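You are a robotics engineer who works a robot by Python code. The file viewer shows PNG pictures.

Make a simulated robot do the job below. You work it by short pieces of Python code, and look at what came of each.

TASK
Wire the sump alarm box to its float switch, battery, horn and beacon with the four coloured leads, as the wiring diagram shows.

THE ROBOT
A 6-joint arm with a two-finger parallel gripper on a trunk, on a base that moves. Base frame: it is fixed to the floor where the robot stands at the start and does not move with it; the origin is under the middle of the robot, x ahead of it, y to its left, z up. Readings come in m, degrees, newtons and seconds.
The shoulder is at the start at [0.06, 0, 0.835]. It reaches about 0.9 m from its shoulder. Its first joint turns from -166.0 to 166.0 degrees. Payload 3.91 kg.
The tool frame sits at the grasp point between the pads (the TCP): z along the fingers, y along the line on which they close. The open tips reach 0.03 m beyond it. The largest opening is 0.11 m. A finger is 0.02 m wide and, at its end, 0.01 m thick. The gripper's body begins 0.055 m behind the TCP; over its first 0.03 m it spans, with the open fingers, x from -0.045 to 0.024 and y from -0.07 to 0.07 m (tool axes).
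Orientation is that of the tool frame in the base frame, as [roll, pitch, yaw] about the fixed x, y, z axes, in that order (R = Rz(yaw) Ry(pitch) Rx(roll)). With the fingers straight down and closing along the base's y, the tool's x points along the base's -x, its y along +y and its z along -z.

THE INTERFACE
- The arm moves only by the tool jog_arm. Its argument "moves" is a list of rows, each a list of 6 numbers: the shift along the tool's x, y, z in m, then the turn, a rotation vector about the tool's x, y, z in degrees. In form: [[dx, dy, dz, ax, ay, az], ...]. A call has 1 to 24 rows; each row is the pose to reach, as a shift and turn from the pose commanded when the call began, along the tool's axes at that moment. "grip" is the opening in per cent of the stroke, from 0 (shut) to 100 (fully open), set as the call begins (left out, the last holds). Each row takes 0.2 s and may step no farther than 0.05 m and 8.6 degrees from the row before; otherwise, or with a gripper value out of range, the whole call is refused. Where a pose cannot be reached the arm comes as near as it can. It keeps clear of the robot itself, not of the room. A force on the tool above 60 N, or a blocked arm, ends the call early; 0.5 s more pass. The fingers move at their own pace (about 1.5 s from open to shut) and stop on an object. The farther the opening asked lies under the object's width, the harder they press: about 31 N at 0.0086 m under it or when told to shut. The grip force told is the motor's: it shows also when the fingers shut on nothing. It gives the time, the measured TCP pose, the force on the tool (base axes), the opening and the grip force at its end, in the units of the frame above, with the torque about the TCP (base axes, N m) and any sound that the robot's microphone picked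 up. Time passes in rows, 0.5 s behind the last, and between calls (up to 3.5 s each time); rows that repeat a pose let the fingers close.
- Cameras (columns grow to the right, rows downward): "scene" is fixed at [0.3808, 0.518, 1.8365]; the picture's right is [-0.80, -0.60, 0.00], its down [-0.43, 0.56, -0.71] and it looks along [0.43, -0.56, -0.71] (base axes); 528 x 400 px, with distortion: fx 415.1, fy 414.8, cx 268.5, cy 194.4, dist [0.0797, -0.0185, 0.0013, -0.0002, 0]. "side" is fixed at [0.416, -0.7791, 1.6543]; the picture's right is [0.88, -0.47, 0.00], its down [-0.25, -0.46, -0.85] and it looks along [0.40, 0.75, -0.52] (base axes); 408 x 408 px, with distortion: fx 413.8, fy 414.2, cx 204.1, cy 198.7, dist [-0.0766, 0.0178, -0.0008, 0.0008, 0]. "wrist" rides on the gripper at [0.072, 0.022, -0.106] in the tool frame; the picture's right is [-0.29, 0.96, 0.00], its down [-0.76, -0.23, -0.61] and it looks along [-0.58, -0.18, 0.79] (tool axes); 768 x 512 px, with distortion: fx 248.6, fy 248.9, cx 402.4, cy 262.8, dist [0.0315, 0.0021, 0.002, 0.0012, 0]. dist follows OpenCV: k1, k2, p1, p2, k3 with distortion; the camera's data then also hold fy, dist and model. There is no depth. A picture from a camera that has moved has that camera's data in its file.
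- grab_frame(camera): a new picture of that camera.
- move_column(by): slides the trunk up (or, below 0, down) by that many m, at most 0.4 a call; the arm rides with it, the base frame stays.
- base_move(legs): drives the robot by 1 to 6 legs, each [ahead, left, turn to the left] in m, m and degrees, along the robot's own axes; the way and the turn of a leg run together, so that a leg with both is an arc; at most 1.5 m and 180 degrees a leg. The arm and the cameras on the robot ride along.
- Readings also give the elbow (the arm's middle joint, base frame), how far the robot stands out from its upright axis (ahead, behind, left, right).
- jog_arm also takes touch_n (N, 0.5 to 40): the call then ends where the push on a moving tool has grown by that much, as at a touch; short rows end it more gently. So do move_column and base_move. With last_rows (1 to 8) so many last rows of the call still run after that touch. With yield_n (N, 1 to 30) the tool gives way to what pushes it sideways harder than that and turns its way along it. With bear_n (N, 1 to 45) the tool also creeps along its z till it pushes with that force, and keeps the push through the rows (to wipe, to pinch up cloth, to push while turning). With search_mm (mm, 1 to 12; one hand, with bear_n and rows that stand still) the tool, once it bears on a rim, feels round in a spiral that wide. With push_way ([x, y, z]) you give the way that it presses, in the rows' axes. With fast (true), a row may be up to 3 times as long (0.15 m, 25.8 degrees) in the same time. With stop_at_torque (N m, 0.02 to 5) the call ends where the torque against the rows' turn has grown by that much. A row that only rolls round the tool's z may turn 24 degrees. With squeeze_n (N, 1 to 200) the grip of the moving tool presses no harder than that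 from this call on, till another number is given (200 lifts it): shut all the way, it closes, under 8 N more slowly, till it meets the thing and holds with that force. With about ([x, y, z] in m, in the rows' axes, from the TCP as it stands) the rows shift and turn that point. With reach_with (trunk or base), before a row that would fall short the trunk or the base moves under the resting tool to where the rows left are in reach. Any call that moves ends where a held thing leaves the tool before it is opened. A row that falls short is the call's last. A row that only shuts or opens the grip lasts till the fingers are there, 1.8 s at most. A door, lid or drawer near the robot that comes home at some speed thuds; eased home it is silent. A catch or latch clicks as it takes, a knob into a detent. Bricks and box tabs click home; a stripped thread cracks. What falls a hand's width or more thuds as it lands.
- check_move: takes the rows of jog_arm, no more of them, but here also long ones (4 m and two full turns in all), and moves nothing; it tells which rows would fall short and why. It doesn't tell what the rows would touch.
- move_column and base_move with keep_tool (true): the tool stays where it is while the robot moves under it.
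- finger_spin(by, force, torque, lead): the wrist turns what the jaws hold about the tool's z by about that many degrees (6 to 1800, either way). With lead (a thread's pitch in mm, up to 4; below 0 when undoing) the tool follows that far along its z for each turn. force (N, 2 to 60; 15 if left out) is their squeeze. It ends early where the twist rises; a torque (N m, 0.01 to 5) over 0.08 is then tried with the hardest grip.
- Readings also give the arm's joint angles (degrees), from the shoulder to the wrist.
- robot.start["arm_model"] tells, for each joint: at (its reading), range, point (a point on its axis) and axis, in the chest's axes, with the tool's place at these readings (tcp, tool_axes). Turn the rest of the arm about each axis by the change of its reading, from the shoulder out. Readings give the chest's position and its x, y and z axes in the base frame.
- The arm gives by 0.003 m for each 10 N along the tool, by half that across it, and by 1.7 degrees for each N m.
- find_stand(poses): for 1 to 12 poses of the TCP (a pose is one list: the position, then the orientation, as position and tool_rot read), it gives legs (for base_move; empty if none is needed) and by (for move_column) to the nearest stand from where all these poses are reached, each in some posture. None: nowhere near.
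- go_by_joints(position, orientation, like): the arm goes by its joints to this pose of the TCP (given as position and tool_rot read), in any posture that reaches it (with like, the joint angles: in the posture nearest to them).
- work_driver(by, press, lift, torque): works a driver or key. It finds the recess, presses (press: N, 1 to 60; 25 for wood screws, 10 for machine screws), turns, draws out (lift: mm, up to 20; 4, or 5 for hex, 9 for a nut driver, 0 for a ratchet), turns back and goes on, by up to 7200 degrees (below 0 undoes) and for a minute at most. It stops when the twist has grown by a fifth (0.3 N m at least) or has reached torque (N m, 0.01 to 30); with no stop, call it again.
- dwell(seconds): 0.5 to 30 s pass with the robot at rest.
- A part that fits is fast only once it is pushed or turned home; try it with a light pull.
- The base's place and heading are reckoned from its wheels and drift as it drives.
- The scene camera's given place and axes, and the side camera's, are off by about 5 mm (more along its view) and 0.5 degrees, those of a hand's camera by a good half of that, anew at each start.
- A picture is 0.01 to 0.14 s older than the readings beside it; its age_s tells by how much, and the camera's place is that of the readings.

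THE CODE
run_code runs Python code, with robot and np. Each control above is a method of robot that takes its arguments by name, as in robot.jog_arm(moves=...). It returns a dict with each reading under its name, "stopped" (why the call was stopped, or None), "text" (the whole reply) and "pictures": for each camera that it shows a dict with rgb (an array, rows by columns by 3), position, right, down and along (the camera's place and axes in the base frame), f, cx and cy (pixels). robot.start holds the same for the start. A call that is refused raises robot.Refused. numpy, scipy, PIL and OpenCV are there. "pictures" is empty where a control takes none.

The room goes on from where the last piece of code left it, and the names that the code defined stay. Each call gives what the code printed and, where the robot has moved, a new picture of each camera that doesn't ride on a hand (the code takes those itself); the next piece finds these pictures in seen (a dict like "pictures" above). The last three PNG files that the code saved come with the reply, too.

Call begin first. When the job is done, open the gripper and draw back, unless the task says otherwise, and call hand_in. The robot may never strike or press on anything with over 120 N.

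Request:
begin()

```text
The code runs in /workdir/runs/start0.
time: 0.0
position: [0.3142, -0.3001, 0.9991]
tool_rot: [-180.0, 0.0, 179.9]
force: [-0.9, -0.4, 0.5]
wrist_torque: [0.0, 0.01, -0.01]
grip_width: 0.1101
grip_force: 0.0
joint angles: [49.8, 13.6, 0.0, 69.7, 0.0, 96.7, -49.8]
elbow: [0.0978, -0.0455, 1.1933]
trunk travel left (down, up): [-0.275, 0.315]
robot x, y, heading: [0.0036, 0.0027, -0.0]
stands out: [0.369, 0.296, 0.296, 0.371]
chest position: [0.0014, 0.0001, 0.8342]
chest axes: [[1.0, 0.0, -0.0002], [0.0, 1.0, 0.0001], [0.0002, -0.0001, 1.0]]
at 0 s; pictures: scene, side
```

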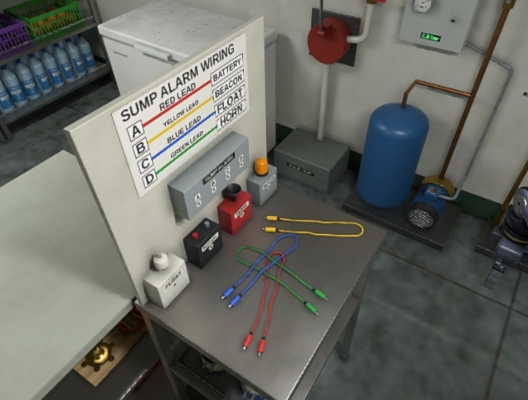

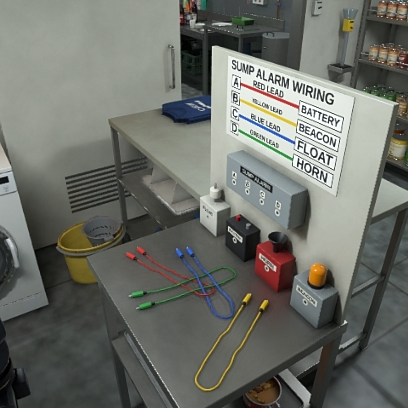

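```python
import json
from PIL import Image
for k,v in robot.start.items():
    if k!='pictures': print(k, v)
for c,p in robot.start['pictures'].items():
    print(c, {k:v for k,v in p.items() if k!='rgb'})
r=robot.grab_frame(camera='wrist')
print(r.keys())
for c,p in r['pictures'].items():
    print(c, {k:v for k,v in p.items() if k!='rgb'})
Image.fromarray(r['pictures']['wrist']['rgb']).save('w.png')
for c in ['scene','side']:
    im=Image.fromarray(robot.start['pictures'][c]['rgb']); im.resize((im.width*3,im.height*3),Image.LANCZOS).save(c+'.png')
```

```text
stopped None
text time: 0.0
position: [0.3142, -0.3001, 0.9991]
tool_rot: [-180.0, 0.0, 179.9]
force: [-0.9, -0.4, 0.5]
wrist_torque: [0.0, 0.01, -0.01]
grip_width: 0.1101
grip_force: 0.0
joint angles: [49.8, 13.6, 0.0, 69.7, 0.0, 96.7, -49.8]
elbow: [0.0978, -0.0455, 1.1933]
trunk travel left (down, up): [-0.275, 0.315]
robot x, y, heading: [0.0036, 0.0027, -0.0]
stands out: [0.369, 0.296, 0.296, 0.371]
chest position: [0.0014, 0.0001, 0.8342]
chest axes: [[1.0, 0.0, -0.0002], [0.0, 1.0, 0.0001], [0.0002, -0.0001, 1.0]]
time 0.0
position [0.3142, -0.3001, 0.9991]
tool_rot [-180.0, 0.0, 179.9]
force [-0.9, -0.4, 0.5]
wrist_torque [0.0, 0.01, -0.01]
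grip_width 0.1101
grip_force 0.0
joint angles [49.8, 13.6, 0.0, 69.7, 0.0, 96.7, -49.8]
elbow [0.0978, -0.0455, 1.1933]
trunk travel left (down, up) [-0.275, 0.315]
robot x, y, heading [0.0036, 0.0027, -0.0]
stands out [0.369, 0.296, 0.296, 0.371]
chest position [0.0014, 0.0001, 0.8342]
chest axes [[1.0, 0.0, -0.0002], [0.0, 1.0, 0.0001], [0.0002, -0.0001, 1.0]]
arm_model {'at': [49.76, 13.62, 0.0, 69.72, 0.0, 96.66, -49.76], 'range': [[-164.0, 164.0], [-84.0, 118.0], [0.0, 0.0], [2.0, 152.0], [-164.0, 164.0], [-115.0, 115.0], [-172.0, 172.0]], 'point': [[0.0599, 0.0001, -0.1655], [0.0598, 0.0001, 0.0002], [0.0764, -0.0195, 0.1063], [0.0963, -0.043, 0.361], [0.1676, -0.1272, 0.3437], [0.3142, -0.3004, 0.3703], [0.3142, -0.3005, 0.3003]], 'axis': [[0.0002, -0.0001, -1.0], [0.7633, 0.646, 0.0001], [0.0, 0.0, 0.0], [0.7633, 0.646, 0.0001], [0.6416, -0.7581, 0.1163], [0.7633, 0.646, 0.0], [0.0002, -0.0002, -1.0]], 'slides': [False, False, False, False, False, False, False], 'tcp': [0.3142, -0.3005, 0.1653], 'tool_axes': [[-1.0, 0.0, -0.0002], [0.0, 1.0, -0.0002], [0.0002, -0.0002, -1.0]]}
scene {'position': array([0.3808, 0.518 , 1.8365]), 'right': array([-0.797, -0.604,  0.   ]), 'down': array([-0.428 ,  0.5648, -0.7056]), 'along': array([ 0.4262, -0.5624, -0.7086]), 'f': 415.1, 'cx': 268.5, 'cy': 194.4, 'fy': 414.8, 'dist': array([ 0.0797, -0.0185,  0.0013, -0.0002,  0.    ]), 'model': 'radial', 'age_s': 0.02}
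wrist {'position': array([ 0.242 , -0.2788,  1.1063]), 'right': array([ 0.2904,  0.957 , -0.    ]), 'down': array([ 0.7602, -0.2307,  0.6074]), 'along': array([ 0.5812, -0.1764, -0.7944]), 'f': 248.6, 'cx': 402.4, 'cy': 262.8, 'fy': 248.9, 'dist': array([0.0315, 0.0021, 0.002 , 0.0012, 0.    ]), 'model': 'radial', 'age_s': 0.039}
side {'position': array([ 0.416 , -0.7791,  1.6543]), 'right': array([ 0.8818, -0.4717,  0.    ]), 'down': array([-0.2452, -0.4584, -0.8542]), 'along': array([ 0.4029,  0.7532, -0.5199]), 'f': 413.8, 'cx': 204.1, 'cy': 198.7, 'fy': 414.2, 'dist': array([-0.0766,  0.0178, -0.0008,  0.0008,  0.    ]), 'model': 'radial', 'age_s': 0.018}
dict_keys(['stopped', 'text', 'taken', 'pictures'])
wrist {'position': array([ 0.242 , -0.2788,  1.1063]), 'right': array([ 0.2904,  0.957 , -0.    ]), 'down': array([ 0.7602, -0.2307,  0.6074]), 'along': array([ 0.5812, -0.1764, -0.7944]), 'f': 248.6, 'cx': 402.4, 'cy': 262.8, 'fy': 248.9, 'dist': array([0.0315, 0.0021, 0.002 , 0.0012, 0.    ]), 'model': 'radial', 'age_s': 0.039}
at 0 s; pictures: w.png, scene.png, side.png
```

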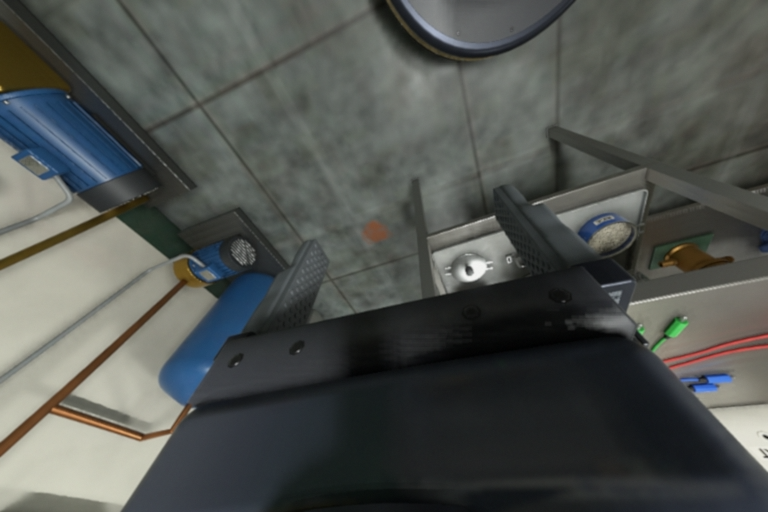

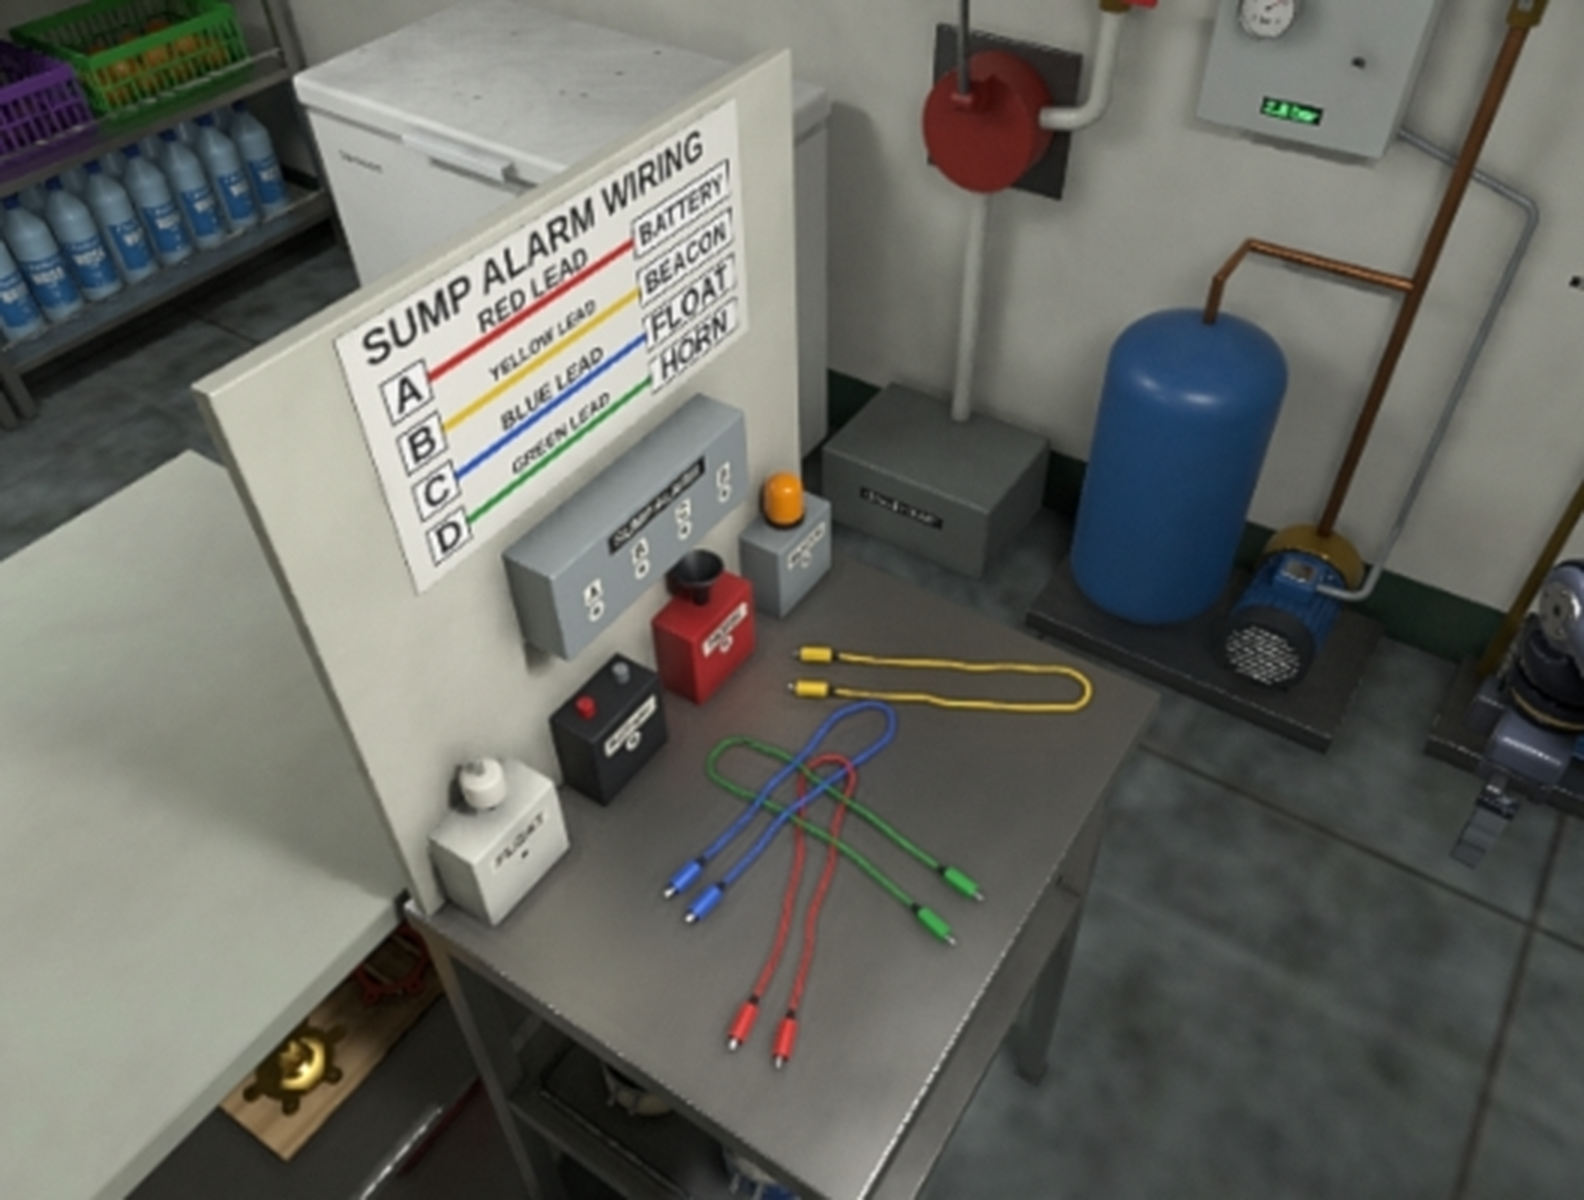

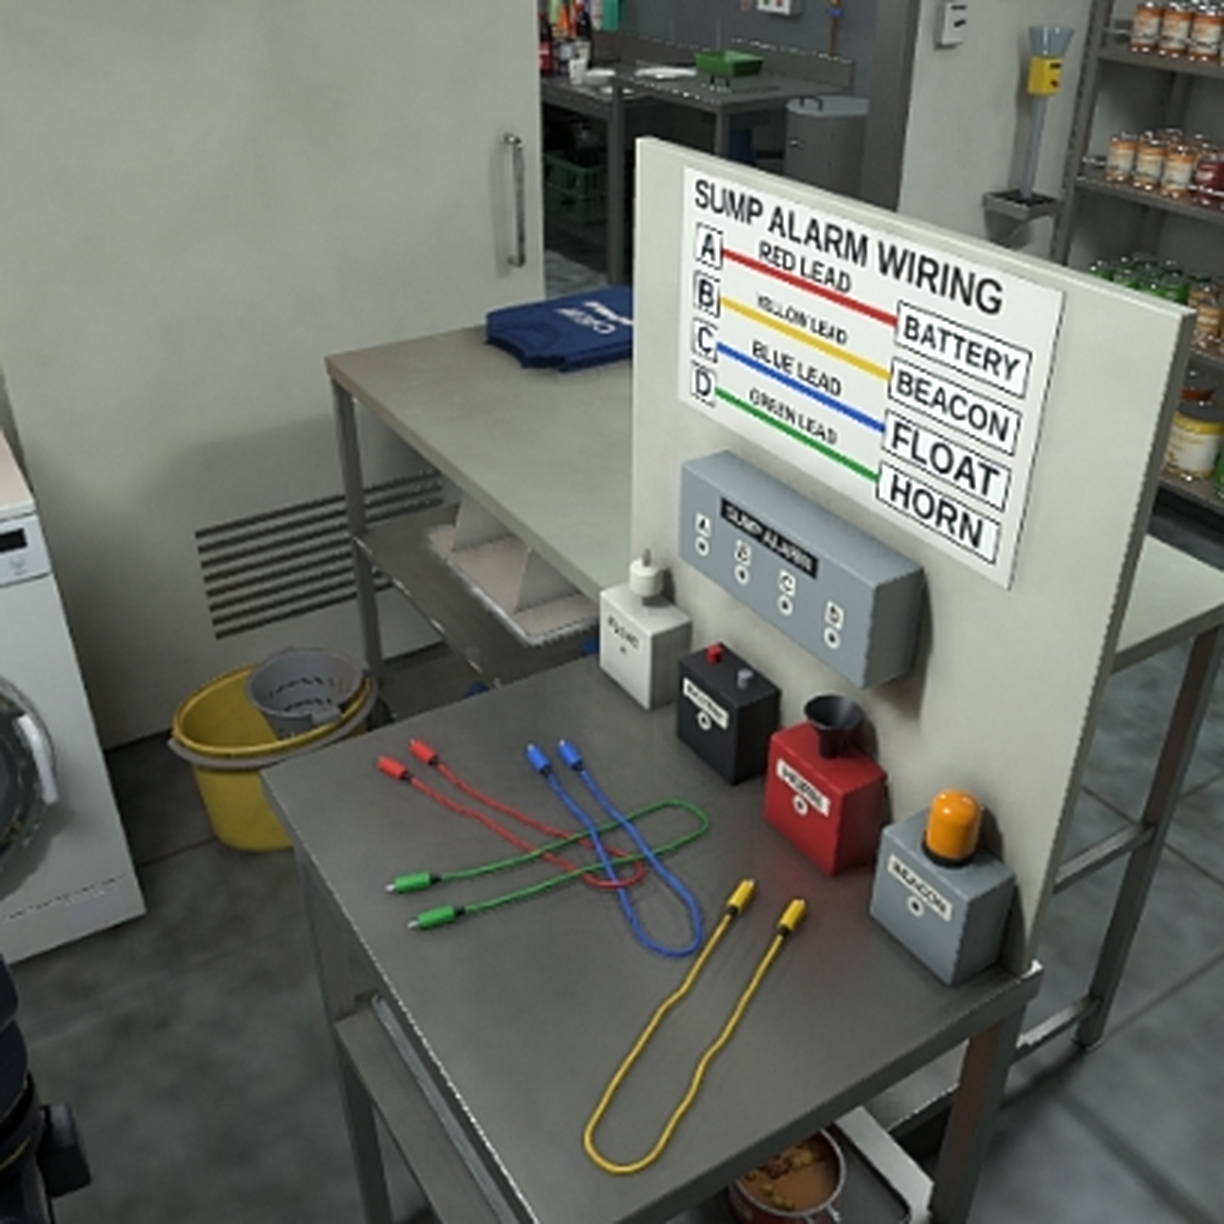

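```python
import cv2
from scipy.spatial.transform import Rotation as Rot
np.set_printoptions(precision=4,suppress=True,linewidth=150)
def Kof(p): return np.array([[p['f'],0,p['cx']],[0,p.get('fy',p['f']),p['cy']],[0,0,1.]])
def Rc(p): return np.array([p['right'],p['down'],p['along']]).T
def ray(p,uv):
    n=cv2.undistortPoints(np.array([[uv]],float),Kof(p),np.array(p['dist']))[0,0]
    d=Rc(p)@np.array([n[0],n[1],1]); return np.array(p['position']),d/np.linalg.norm(d)
def proj(p,X):
    X=np.atleast_2d(np.array(X,float)); Y=(X-p['position'])@Rc(p)
    return cv2.projectPoints(Y,np.zeros(3),np.zeros(3),Kof(p),np.array(p['dist']))[0][:,0]
def tri(obs):
    A=np.zeros((3,3));b=np.zeros(3);rs=[ray(p,uv) for p,uv in obs]
    for o,d in rs:
        M=np.eye(3)-np.outer(d,d);A+=M;b+=M@o
    X=np.linalg.solve(A,b)
    return X,[np.linalg.norm(np.cross(X-o,d)) for o,d in rs]
def onplane(p,uv,z=None,n=None,p0=None):
    o,d=ray(p,uv)
    if z is not None: n=np.array([0,0,1.]);p0=np.array([0,0,z])
    return o+d*((p0-o)@n)/(d@n)
S0=robot.start['pictures']['scene'];D0=robot.start['pictures']['side']
def u3(x,y): return ((x+.5)/3-.5,(y+.5)/3-.5)
pts={'A':((596,609),(702,547)),'B':((642,569),(741,575)),'C':((685,530),(785,605)),'D':((724,493),(832,637)),
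'float':((524,854),(623,650)),'batt':((633,741),(704,720)),'horn':((726,643),(800,805)),'beac':((806,560),(916,906)),
'r1':((744,1022),(424,754)),'r2':((785,1038),(393,768)),'b1':((685,878),(571,755)),'b2':((706,902),(539,760)),
'g1':((962,882),(436,917)),'g2':((934,923),(412,883)),'y1':((816,654),(792,916)),'y2':((812,689),(740,897)),
'tabFL':((880,1199),(262,772)),'panTL':((195,388),(640,140)),'panTR':((790,50),(1190,312))}
P={}
for k,(a,b) in pts.items():
    P[k],e=tri([(S0,u3(*a)),(D0,u3(*b))]);print(k,P[k],np.round(e,4))
print(onplane(S0,u3(1158,695),z=P['r1'][2]-.008))
```

```text
A [0.9506 0.0575 1.1005] [0.0059 0.0059]
B [ 0.9541 -0.0011  1.0995] [0.0067 0.0067]
C [ 0.9587 -0.0609  1.0991] [0.0075 0.0075]
D [ 0.9636 -0.12    1.099 ] [0.0078 0.0078]
float [0.9396 0.1889 0.9134] [0.0067 0.0067]
batt [0.95   0.0429 0.9125] [0.0079 0.0079]
horn [ 0.9605 -0.1049  0.9112] [0.0078 0.0078]
beac [ 0.9717 -0.252   0.9088] [0.0088 0.0088]
r1 [0.7067 0.1771 0.87  ] [0.0047 0.0047]
r2 [0.6712 0.1685 0.8721] [0.0043 0.0043]
b1 [0.8345 0.1056 0.8693] [0.0071 0.0071]
b2 [0.8031 0.113  0.8701] [0.0064 0.0064]
g1 [ 0.635  -0.0377  0.8701] [0.0054 0.0054]
g2 [0.6321 0.0109 0.87  ] [0.0045 0.0045]
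y1 [ 0.9034 -0.1794  0.8666] [0.0081 0.0081]
y2 [ 0.8775 -0.1385  0.8664] [0.0074 0.0074]
tabFL [0.5484 0.2207 0.8737] [0.0092 0.0092]
panTL [0.9998 0.265  1.4188] [0.0045 0.0045]
panTR [ 1.0385 -0.322   1.4148] [0.0117 0.0117]
[ 0.5893 -0.3439  0.862 ]
at 0 s; pictures: none, as the robot has not moved
```

```python
r=robot.move_column(by=0.25); print(r['text'])
r=robot.base_move(legs=[[0.17,0,0]]); print(r['text'])
print(r.keys())
```

```text
time: 3.5
position: [0.3158, -0.3014, 1.25]
tool_rot: [-180.0, 0.0, 179.9]
force: [0.1, -0.2, 0.0]
wrist_torque: [-0.02, 0.01, 0.02]
grip_width: 0.1101
grip_force: 0.0
joint angles: [49.7, 13.7, 0.0, 69.4, 0.0, 96.9, -49.7]
elbow: [0.0976, -0.0412, 1.4439]
trunk travel left (down, up): [-0.525, 0.065]
robot x, y, heading: [0.0036, 0.0027, -0.0]
stands out: [0.37, 0.296, 0.296, 0.371]
chest position: [0.0005, 0.0003, 1.0832]
chest axes: [[1.0, 0.0, -0.0002], [0.0, 1.0, 0.0001], [0.0002, -0.0001, 1.0]]
time: 5.2
position: [0.4879, -0.3, 1.2487]
tool_rot: [-180.0, 0.0, 179.8]
force: [0.0, 1.0, 0.3]
wrist_torque: [-0.01, -0.02, 0.01]
grip_width: 0.1101
grip_force: 0.0
joint angles: [49.7, 13.7, 0.0, 69.4, 0.0, 96.9, -49.7]
elbow: [0.2712, -0.0439, 1.4439]
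trunk travel left (down, up): [-0.523, 0.067]
robot x, y, heading: [0.1706, -0.0038, -0.0]
stands out: [0.37, 0.296, 0.296, 0.371]
chest position: [0.1711, -0.0007, 1.0838]
chest axes: [[1.0, -0.0011, -0.0003], [0.0011, 1.0, 0.0001], [0.0003, -0.0001, 1.0]]
dict_keys(['stopped', 'text', 'time', 'position', 'tool_rot', 'force', 'wrist_torque', 'grip_width', 'grip_force', 'joint angles', 'elbow', 'trunk travel left (down, up)', 'robot x, y, heading', 'stands out', 'chest position', 'chest axes', 'pictures'])
at 5 s; pictures: scene, side
```

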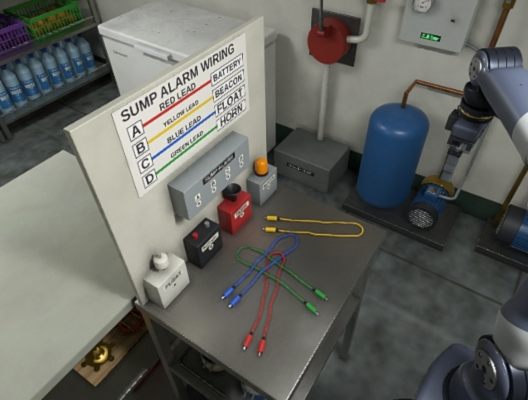

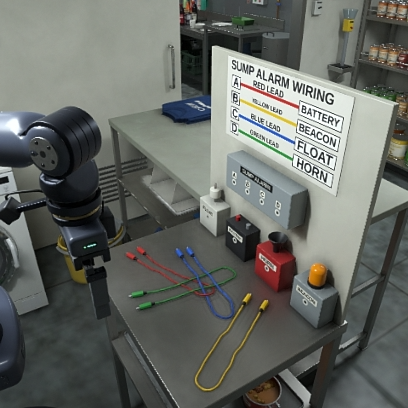

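```python
from scipy.spatial.transform import Slerp
ST={'r':r}
def Rof(r): return Rot.from_euler('xyz',r['tool_rot'],degrees=True).as_matrix()
def cur(): return np.array(ST['r']['position']),Rof(ST['r'])
CMD={'p':cur()[0],'R':cur()[1]}
def brief(r):
    return 't%.1f p%s rot%s F%s T%s w%.4f gf%.1f j%s %s'%(r['time'],r['position'],r['tool_rot'],r['force'],r['wrist_torque'],r['grip_width'],r['grip_force'],r['joint angles'],('STOP '+str(r['stopped'])) if r['stopped'] else '')
def extra(r):
    keys=['time:','position:','tool_rot:','force:','wrist_torque:','grip_width:','grip_force:','joint angles:','elbow:','trunk travel','robot x, y','stands out','chest ']
    return [l for l in r['text'].split('\n') if not any(l.startswith(k) for k in keys)]
def jog(moves,quiet=False,**kw):
    r=robot.jog_arm(moves=[[float(x) for x in m] for m in moves],**kw); ST['r']=r
    ex=extra(r)
    if not quiet or r['stopped'] or ex: print(brief(r),*ex)
    return r
def row(p0,R0,p,R): return list(R0.T@(p-p0))+list(np.degrees(Rot.from_matrix(R0.T@R).as_rotvec()))
def interp(p0,R0,p,R,step,astep):
    rv=Rot.from_matrix(R0.T@R).as_rotvec()
    n=max(1,int(np.ceil(max(np.linalg.norm(p-p0)/step,np.degrees(np.linalg.norm(rv))/astep))))
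    return [(p0+(p-p0)*i/n,R0@Rot.from_rotvec(rv*i/n).as_matrix()) for i in range(1,n+1)]
def follow(path,hold=0,quiet=False,**kw):
    path=list(path)+[path[-1]]*hold
    while path:
        p0,R0=cur(); ch=path[:24]; path=path[24:]
        r=jog([row(p0,R0,p,R) for p,R in ch],quiet=quiet or bool(path),**kw)
        if r['stopped']: break
    return r
def goto(p,R=None,step=0.03,astep=6,hold=0,**kw):
    p0,R0=cur(); R=R0 if R is None else R
    return follow(interp(p0,R0,np.array(p,float),R,step,astep),hold=hold,**kw)
def chk(p,R):
    p0,R0=cur(); print(robot.check_move(moves=[[float(x) for x in row(p0,R0,np.array(p,float),R)]])['text'])
def ori(yaw,tilt):
    # yaw: heading of the tool's -x (the pin's way); tilt: fingers lean forward from straight down
    return Rot.from_euler('z',yaw,degrees=True).as_matrix()@Rot.from_euler('y',-tilt,degrees=True).as_matrix()@np.diag([-1.,1,-1])
def snap(c='wrist',name=None,scale=2):
    p=robot.grab_frame(camera=c)['pictures'][c]
    p['tp'],p['tR']=cur()
    if name:
        im=Image.fromarray(p['rgb']); im.resize((im.width*scale,im.height*scale),Image.LANCZOS).save(name+'.png')
    return p
def crop(p,box,name,scale=5):
    im=Image.fromarray(p['rgb']).crop(box); im.resize((im.width*scale,im.height*scale),Image.BICUBIC).save(name+'.png')
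print(ori(0,30))
chk([0.68,0,1.12],ori(0,0))
goto([0.68,0,1.12],ori(0,0))
W1=snap(name='w')
crop(snap('side'),(0,60,300,408),'s',4)
```

```text
[[-0.866  0.     0.5  ]
 [ 0.     1.     0.   ]
 [-0.5    0.    -0.866]]
every row is in reach
t8.8 p[0.6761, 0.0009, 1.1208] rot[-180.0, 0.0, 179.8] F[0.8, -0.3, 0.1] T[-0.01, -0.01, 0.0] w0.1101 gf0.1 j[-0.1, 24.4, 0.0, 77.8, 0.0, 77.8, 0.1]  joints allow a turn about the tool's z of: [170.0, -170.0]
at 9 s; pictures: scene, side, w.png, s.png
```

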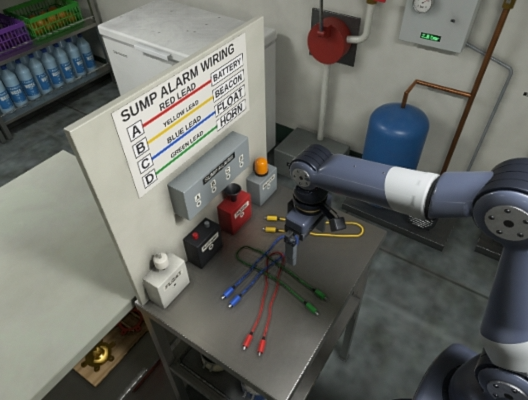

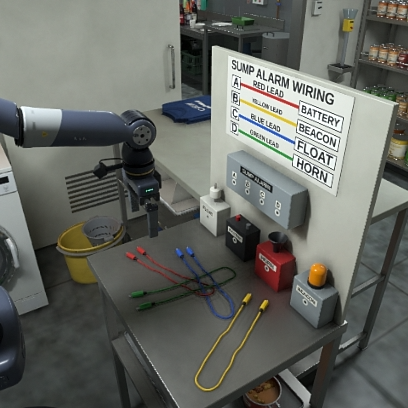

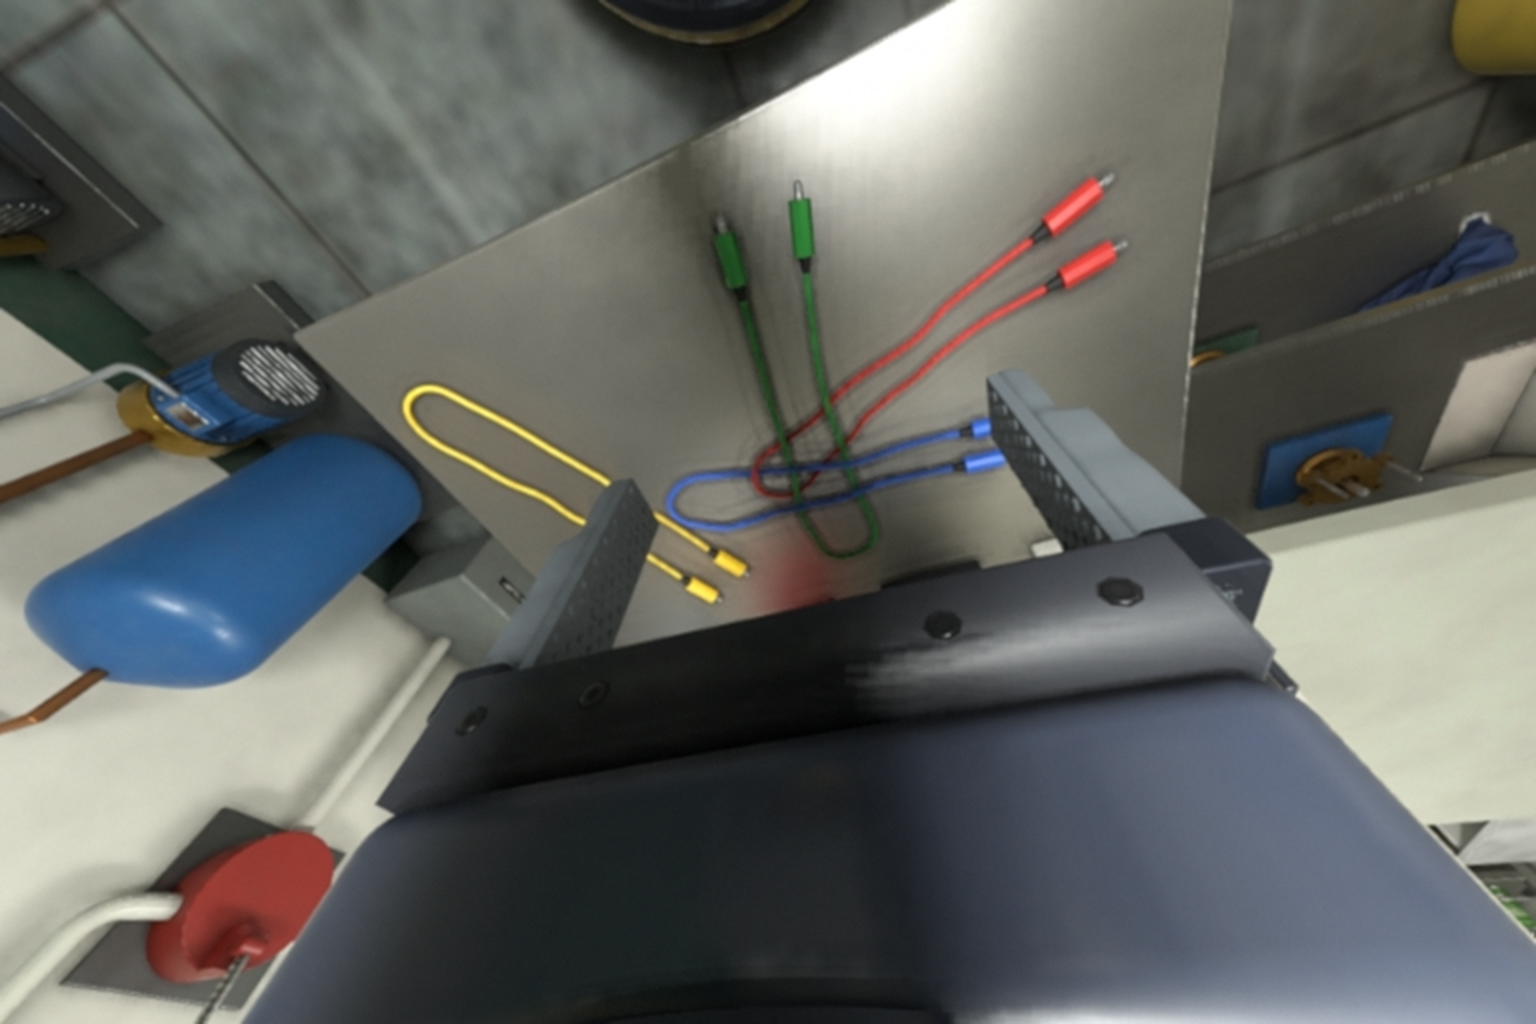

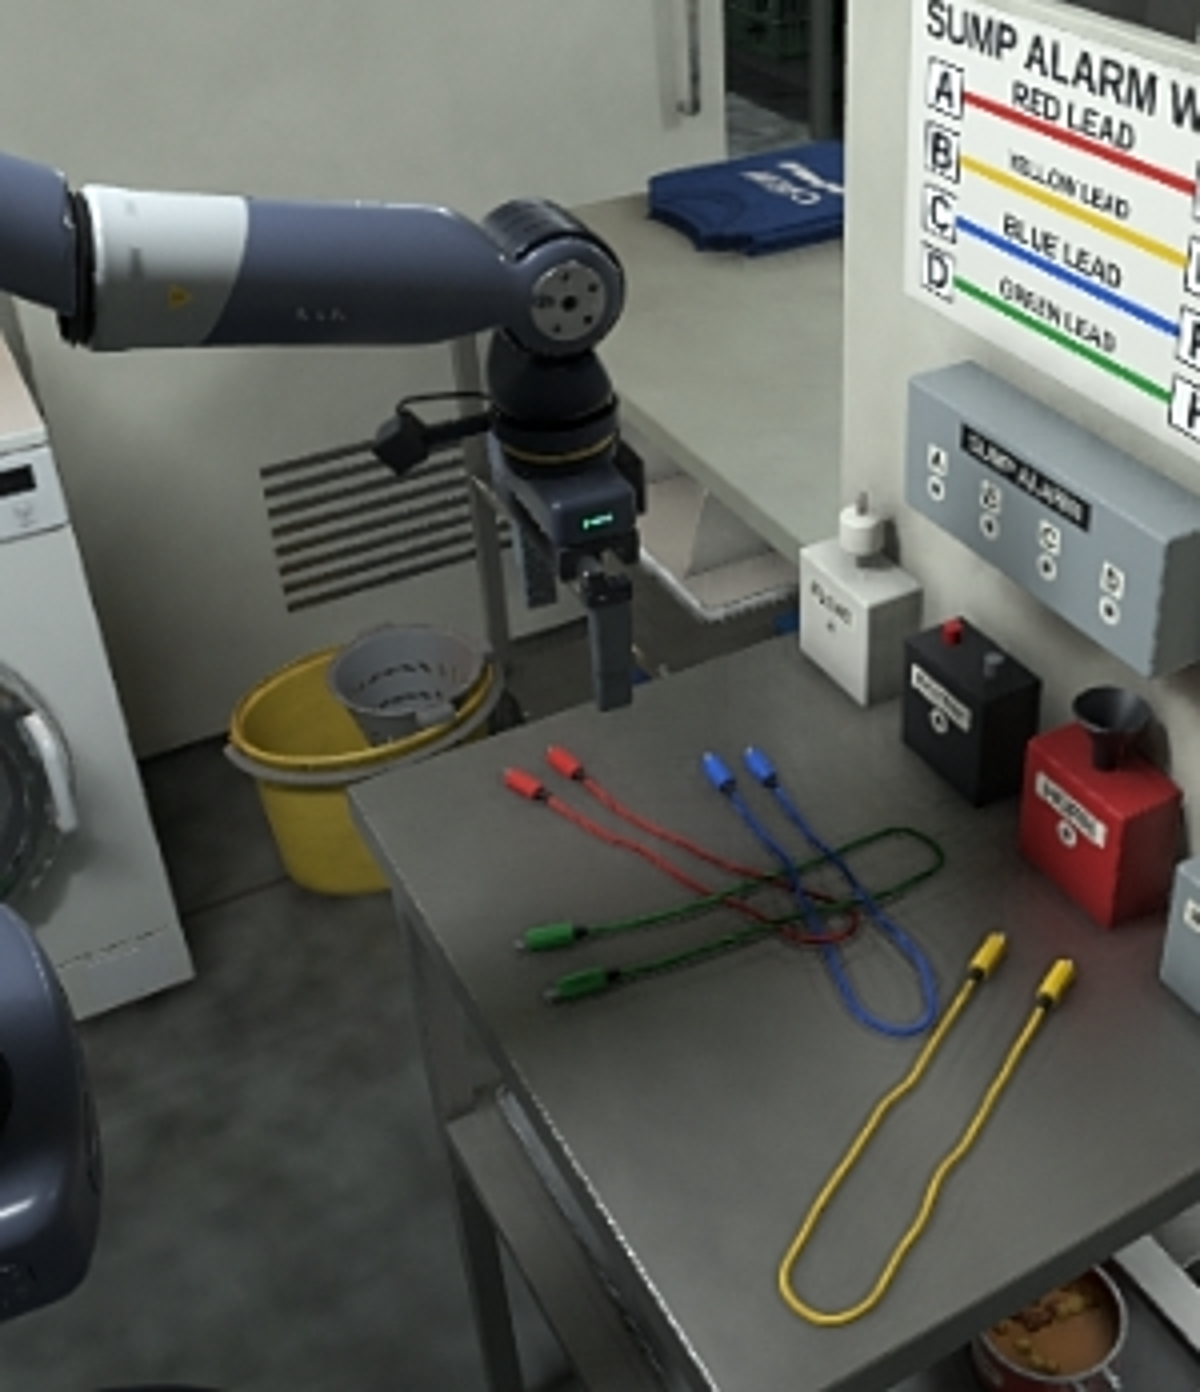

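```python
goto([0.79,-0.03,0.96],ori(0,0))
W2=snap(name='w')
crop(W2,(250,100,520,330),'c',5)
```

```text
t10.8 p[0.7926, -0.0293, 0.9599] rot[180.0, -0.4, -179.6] F[-0.7, -0.1, 0.5] T[-0.01, 0.01, -0.02] w0.1101 gf0.1 j[3.0, 51.7, 0.0, 62.8, 0.0, 65.8, -3.5]  joints allow a turn about the tool's z of: [170.0, -170.0]
at 11 s; pictures: scene, side, w.png, c.png
```

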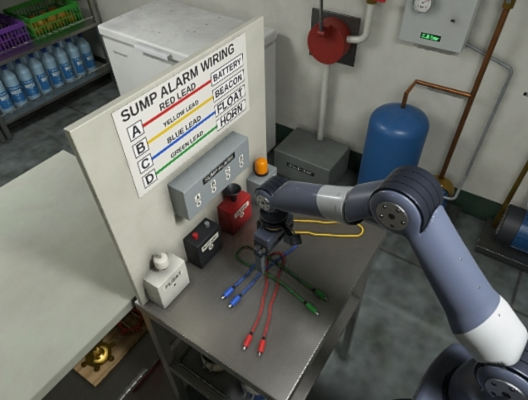

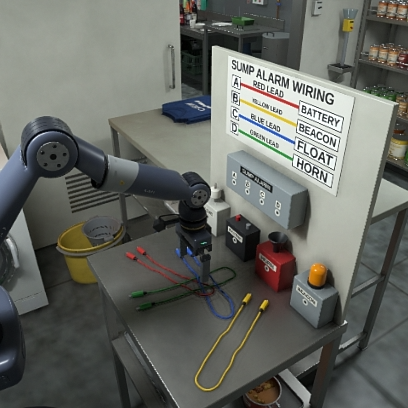

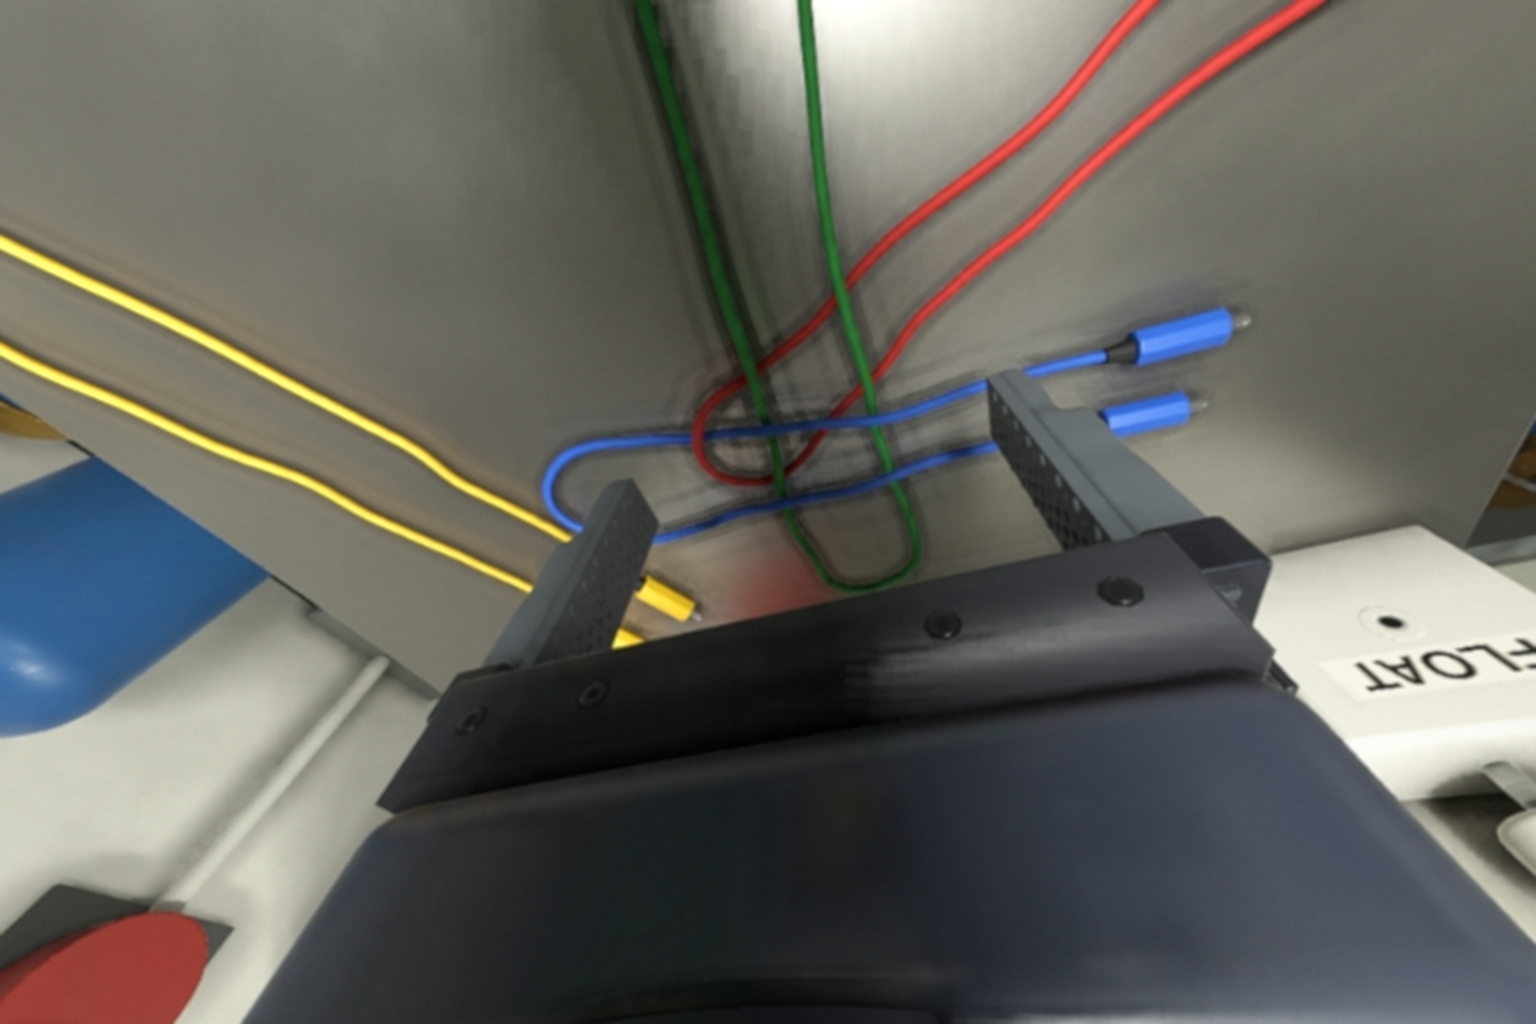

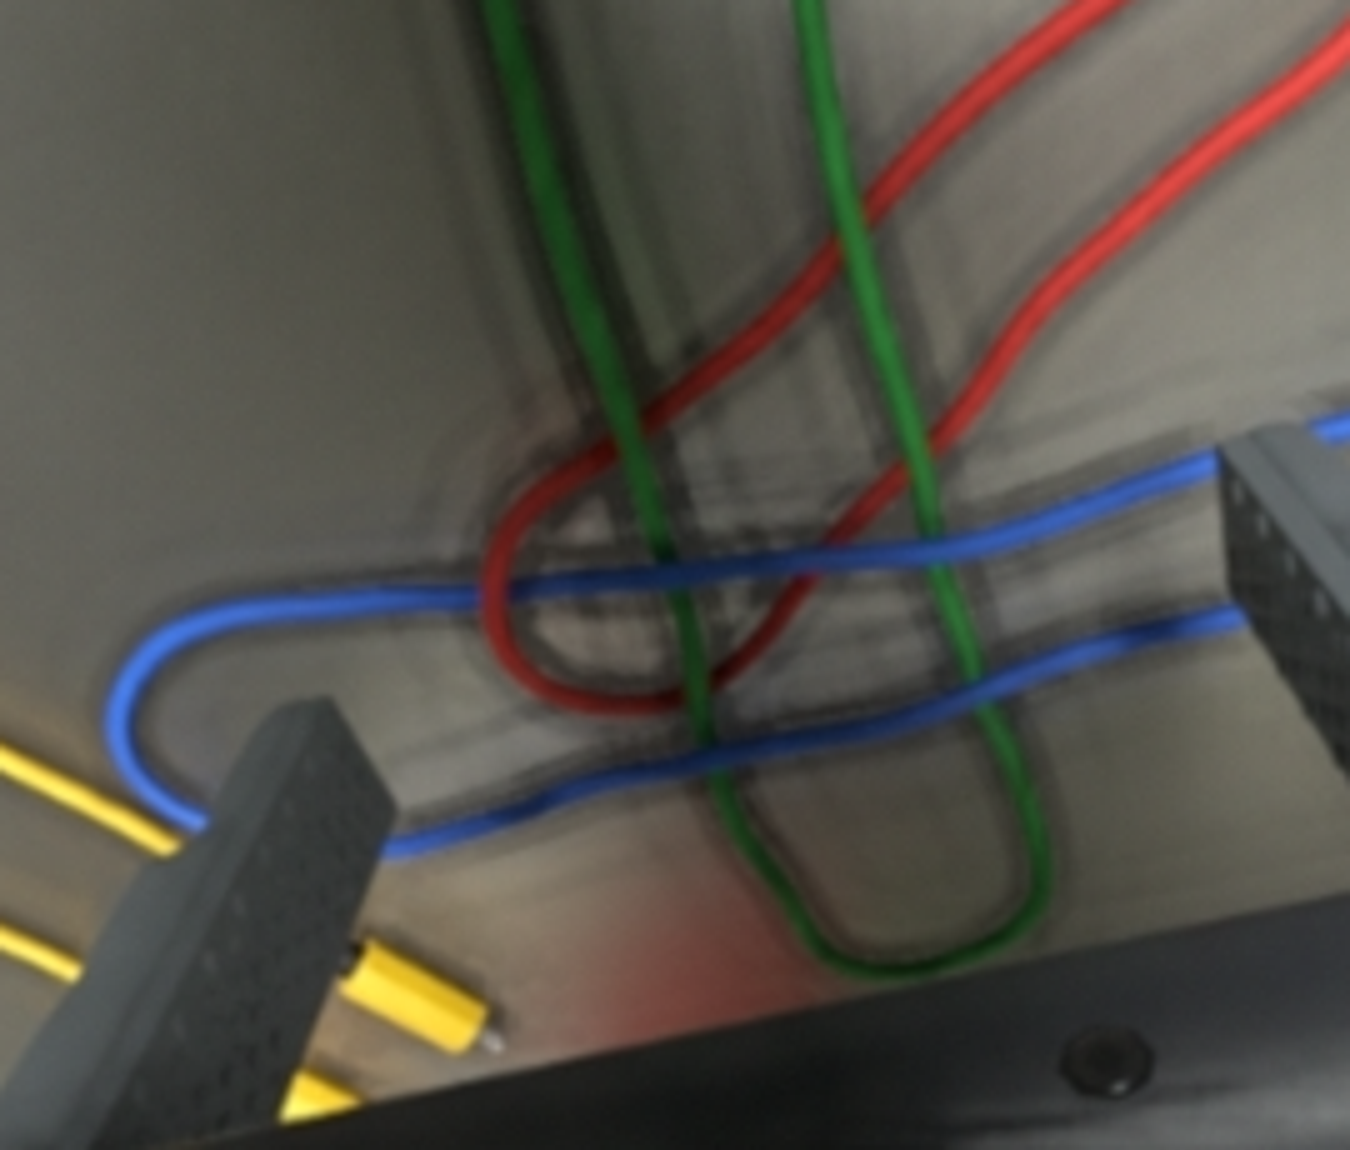

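```python
for i in range(3):
    r=robot.dwell(seconds=0.5); ST['r']=r; print(brief(r))
print(W2['position'],W2['tp']+W2['tR']@np.array([.072,.022,-.106]))
print(W2['tR'].T@(W2['position']-W2['tp']), W2['tR'].T@Rc(W2))
print(W1['tR'].T@(W1['position']-W1['tp']), W1['tR'].T@Rc(W1))
goto([0.80,-0.03,1.0],ori(4,35),hold=2)
r=robot.dwell(seconds=0.5); ST['r']=r; print(brief(r))
W3=snap(name='w')
```

```text
t11.3 p[0.7928, -0.0297, 0.96] rot[-180.0, -0.3, -179.5] F[0.3, -0.6, 0.7] T[-0.01, 0.0, 0.01] w0.1101 gf0.0 j[3.0, 51.7, 0.0, 62.8, 0.0, 65.8, -3.5] 
t11.8 p[0.7928, -0.0296, 0.9601] rot[-180.0, -0.3, -179.5] F[0.2, -0.1, -0.1] T[-0.03, 0.01, 0.0] w0.1101 gf0.0 j[3.0, 51.7, 0.0, 62.8, 0.0, 65.8, -3.5] 
t12.3 p[0.7928, -0.0297, 0.9601] rot[-180.0, -0.3, -179.5] F[0.5, 0.2, 0.7] T[0.02, 0.01, 0.01] w0.1101 gf0.1 j[3.0, 51.7, 0.0, 62.8, 0.0, 65.8, -3.5] 
[ 0.7185 -0.0084  1.067 ] [ 0.7212 -0.0078  1.0664]
[ 0.0747  0.0214 -0.1066] [[-0.2898 -0.7601 -0.5817]
 [ 0.9571 -0.23   -0.1761]
 [-0.     -0.6077  0.7942]]
[ 0.0715  0.0216 -0.1071] [[-0.2863 -0.7618 -0.5812]
 [ 0.9582 -0.2273 -0.1739]
 [ 0.0003 -0.6067  0.795 ]]
t13.9 p[0.8001, -0.0306, 1.0003] rot[180.0, 35.3, -176.3] F[0.2, 0.3, 0.7] T[0.03, -0.02, 0.03] w0.1101 gf0.0 j[4.9, 37.3, 0.0, 89.0, 15.4, 19.3, -21.7]  mean force: [0.21, 0.12, 0.36] joints allow a turn about the tool's z of: [190.0, -150.0]
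t14.4 p[0.8001, -0.0305, 1.0001] rot[180.0, 35.2, -176.3] F[0.0, -0.1, -0.3] T[0.01, 0.01, 0.01] w0.1101 gf0.1 j[4.9, 37.4, 0.0, 88.9, 15.4, 19.4, -21.6]
at 14 s; pictures: scene, side, w.png
```

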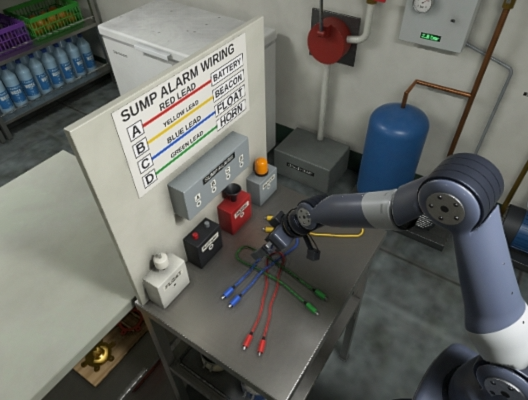

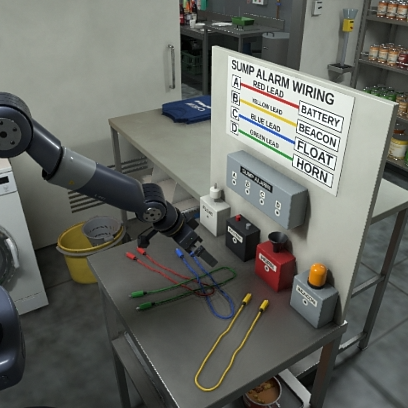

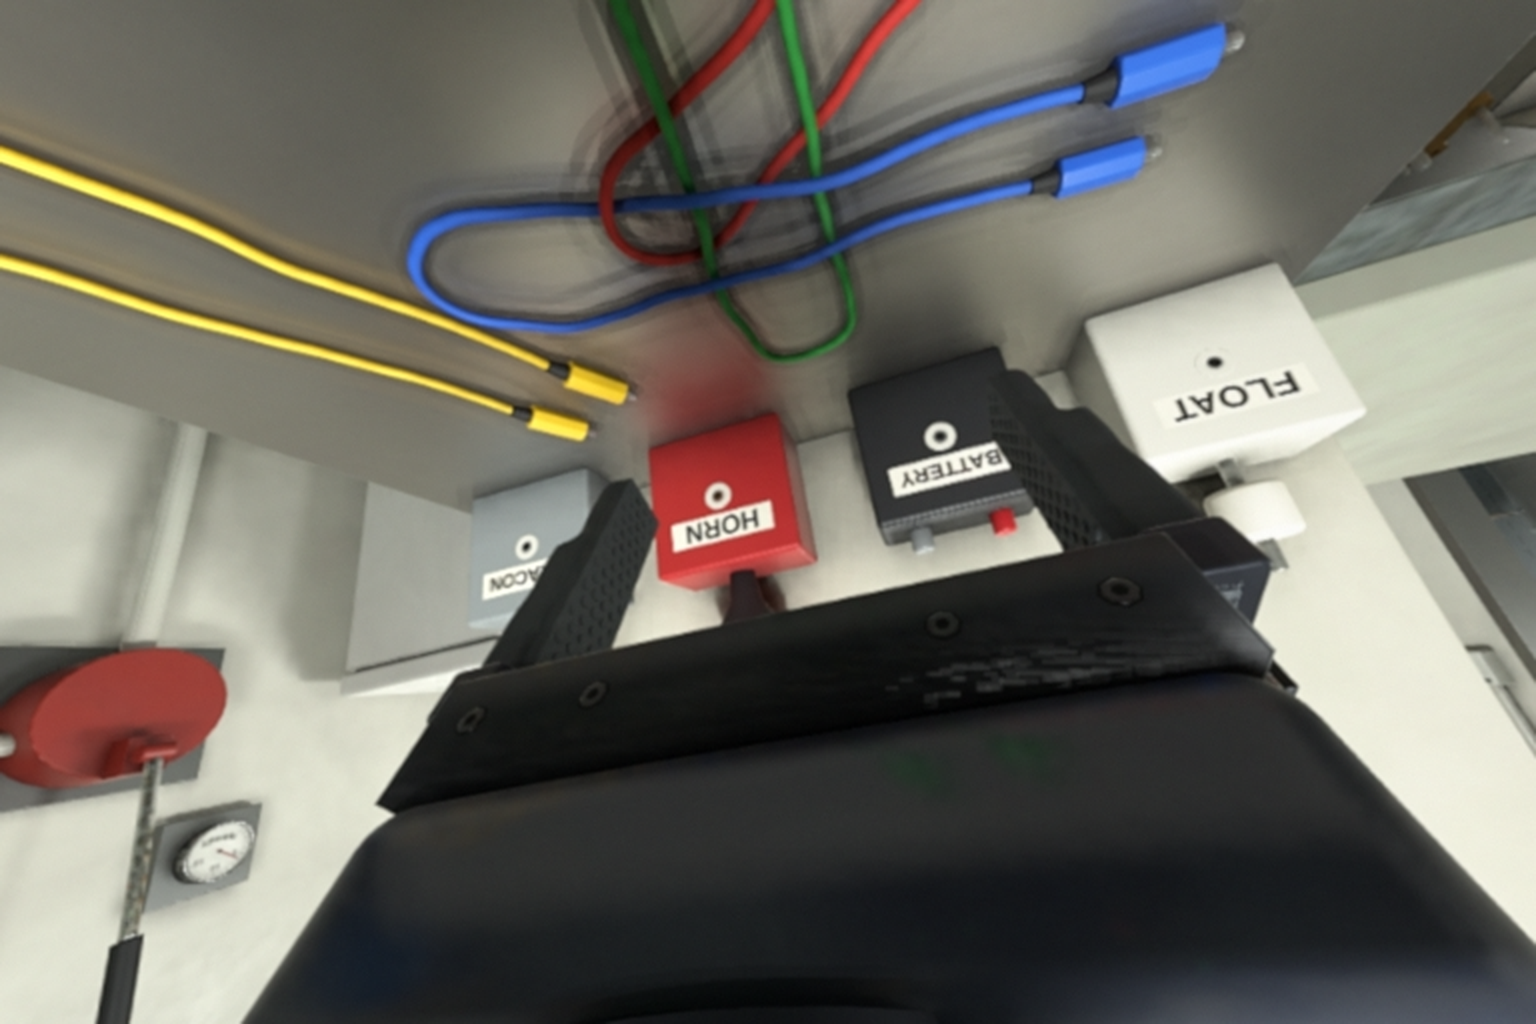

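```python
Wst=robot.start['pictures']['wrist']
RCT=np.diag([-1.,1,-1]).T@Rc(Wst); u,_,vt=np.linalg.svd(RCT); RCT=u@vt
CT=np.array([.072,.02185,-.106])
def toolpose(p):
    u,_,vt=np.linalg.svd(Rc(p)@RCT.T); R=u@vt
    return np.array(p['position'])-R@CT,R
def cur():
    return toolpose(robot.grab_frame(camera='wrist')['pictures']['wrist'])
def snap(c='wrist',name=None,scale=2):
    p=robot.grab_frame(camera=c)['pictures'][c]
    if c=='wrist': p['tp'],p['tR']=toolpose(p)
    if name:
        im=Image.fromarray(p['rgb']); im.resize((im.width*scale,im.height*scale),Image.LANCZOS).save(name+'.png')
    return p
def perr(p,R):
    p0,R0=cur(); return (p0-p)*1000, np.degrees(Rot.from_matrix(R0@R.T).as_rotvec())
for W in (W1,W2,W3): W['tp'],W['tR']=toolpose(W); print(W['tp'],Rot.from_matrix(W['tR']).as_euler('xyz',degrees=True))
r=robot.move_column(by=-0.08,keep_tool=True); print(brief(r),r['chest position'])
V=[W3]
for p,yw,tl in [([0.87,0.12,0.96],4,30),([0.88,-0.03,0.97],4,30),([0.89,-0.18,0.96],4,30),([0.87,-0.12,0.98],35,25),([0.86,0.05,0.98],-30,25)]:
    goto(p,ori(yw,tl),hold=2,quiet=True); print(perr(np.array(p),ori(yw,tl)),ST['r']['joint angles']); V.append(snap())
Image.fromarray(np.vstack([np.hstack([V[i]['rgb'] for i in rr]) for rr in ((0,1),(2,3),(4,5))])).save('m.png')
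```

```text
[0.6766 0.0009 1.1218] [-179.9987   -0.0553 -179.9506]
[ 0.79   -0.0297  0.9605] [-179.9923   -0.3745 -179.5617]
[ 0.799  -0.0305  0.9999] [-179.96     35.2231 -176.2477]
t16.3 p[0.7989, -0.0327, 0.9984] rot[179.9, 35.2, -176.3] F[-0.6, 0.7, -0.8] T[0.01, 0.0, 0.01] w0.1101 gf0.0 j[5.0, 30.2, 0.0, 84.4, 10.0, 30.8, -15.8]  [0.1723, -0.0004, 1.0063]
t18.1 p[0.8695, 0.121, 0.9584] rot[-179.8, 30.0, -175.9] F[0.8, -0.5, -0.7] T[-0.01, -0.02, -0.01] w0.1101 gf0.1 j[-11.9, 46.0, 0.0, 64.1, -6.1, 40.3, 11.3]  mean force: [0.18, 0.22, -0.05] joints allow a turn about the tool's z of: [160.0, -180.0]
(array([-1.3521, -0.6392, -3.2527]), array([-0.1341,  0.0914,  0.1679])) [-11.9, 46.0, 0.0, 64.1, -6.1, 40.3, 11.3]
t20.0 p[0.8811, -0.0293, 0.9712] rot[-179.9, 30.0, -175.9] F[-0.4, -1.4, -0.3] T[0.0, 0.03, 0.01] w0.1101 gf0.0 j[3.8, 45.2, 0.0, 63.1, 5.8, 42.1, -11.3]  mean force: [0.05, -0.42, 0.18] joints allow a turn about the tool's z of: [180.0, -160.0]
(array([0.2846, 1.2002, 2.1386]), array([-0.1326,  0.0464,  0.1374])) [3.8, 45.2, 0.0, 63.1, 5.8, 42.1, -11.3]
t22.0 p[0.8893, -0.179, 0.9595] rot[179.7, 30.3, -176.4] F[-1.1, -1.2, 0.4] T[0.01, -0.02, -0.01] w0.1101 gf0.2 j[18.6, 52.1, 0.0, 53.1, 15.3, 47.5, -29.9]  mean force: [0.15, 0.23, 0.24] joints allow a turn about the tool's z of: [200.0, -140.0]
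(array([ 0.0001,  0.1239, -0.9156]), array([ 0.2854, -0.2711, -0.2469])) [18.6, 52.1, 0.0, 53.1, 15.3, 47.5, -29.9]
t23.7 p[0.8697, -0.1194, 0.9784] rot[180.0, 24.9, -144.8] F[0.0, -0.9, -0.5] T[0.0, 0.0, -0.01] w0.1101 gf0.1 j[16.6, 51.5, 0.0, 49.0, 21.4, 65.1, -58.4]  mean force: [0.07, 0.14, -0.15] joints allow a turn about the tool's z of: [230.0, -110.0]
(array([-1.1157,  0.6839,  0.3175]), array([0.0249, 0.0346, 0.073 ])) [16.6, 51.5, 0.0, 49.0, 21.4, 65.1, -58.4]
t27.0 p[0.8611, 0.0491, 0.9775] rot[-179.8, 24.9, 150.0] F[0.1, -0.8, -0.7] T[0.04, 0.01, 0.02] w0.1101 gf0.0 j[-9.5, 46.5, 0.0, 58.4, -18.7, 57.0, 47.1]  mean force: [0.02, 0.04, -0.09] joints allow a turn about the tool's z of: [120.0, -220.0]
(array([ 0.5354, -1.0901, -3.5974]), array([-0.1791,  0.2643,  0.0434])) [-9.5, 46.5, 0.0, 58.4, -18.7, 57.0, 47.1]
at 27 s; pictures: scene, side, m.png
```

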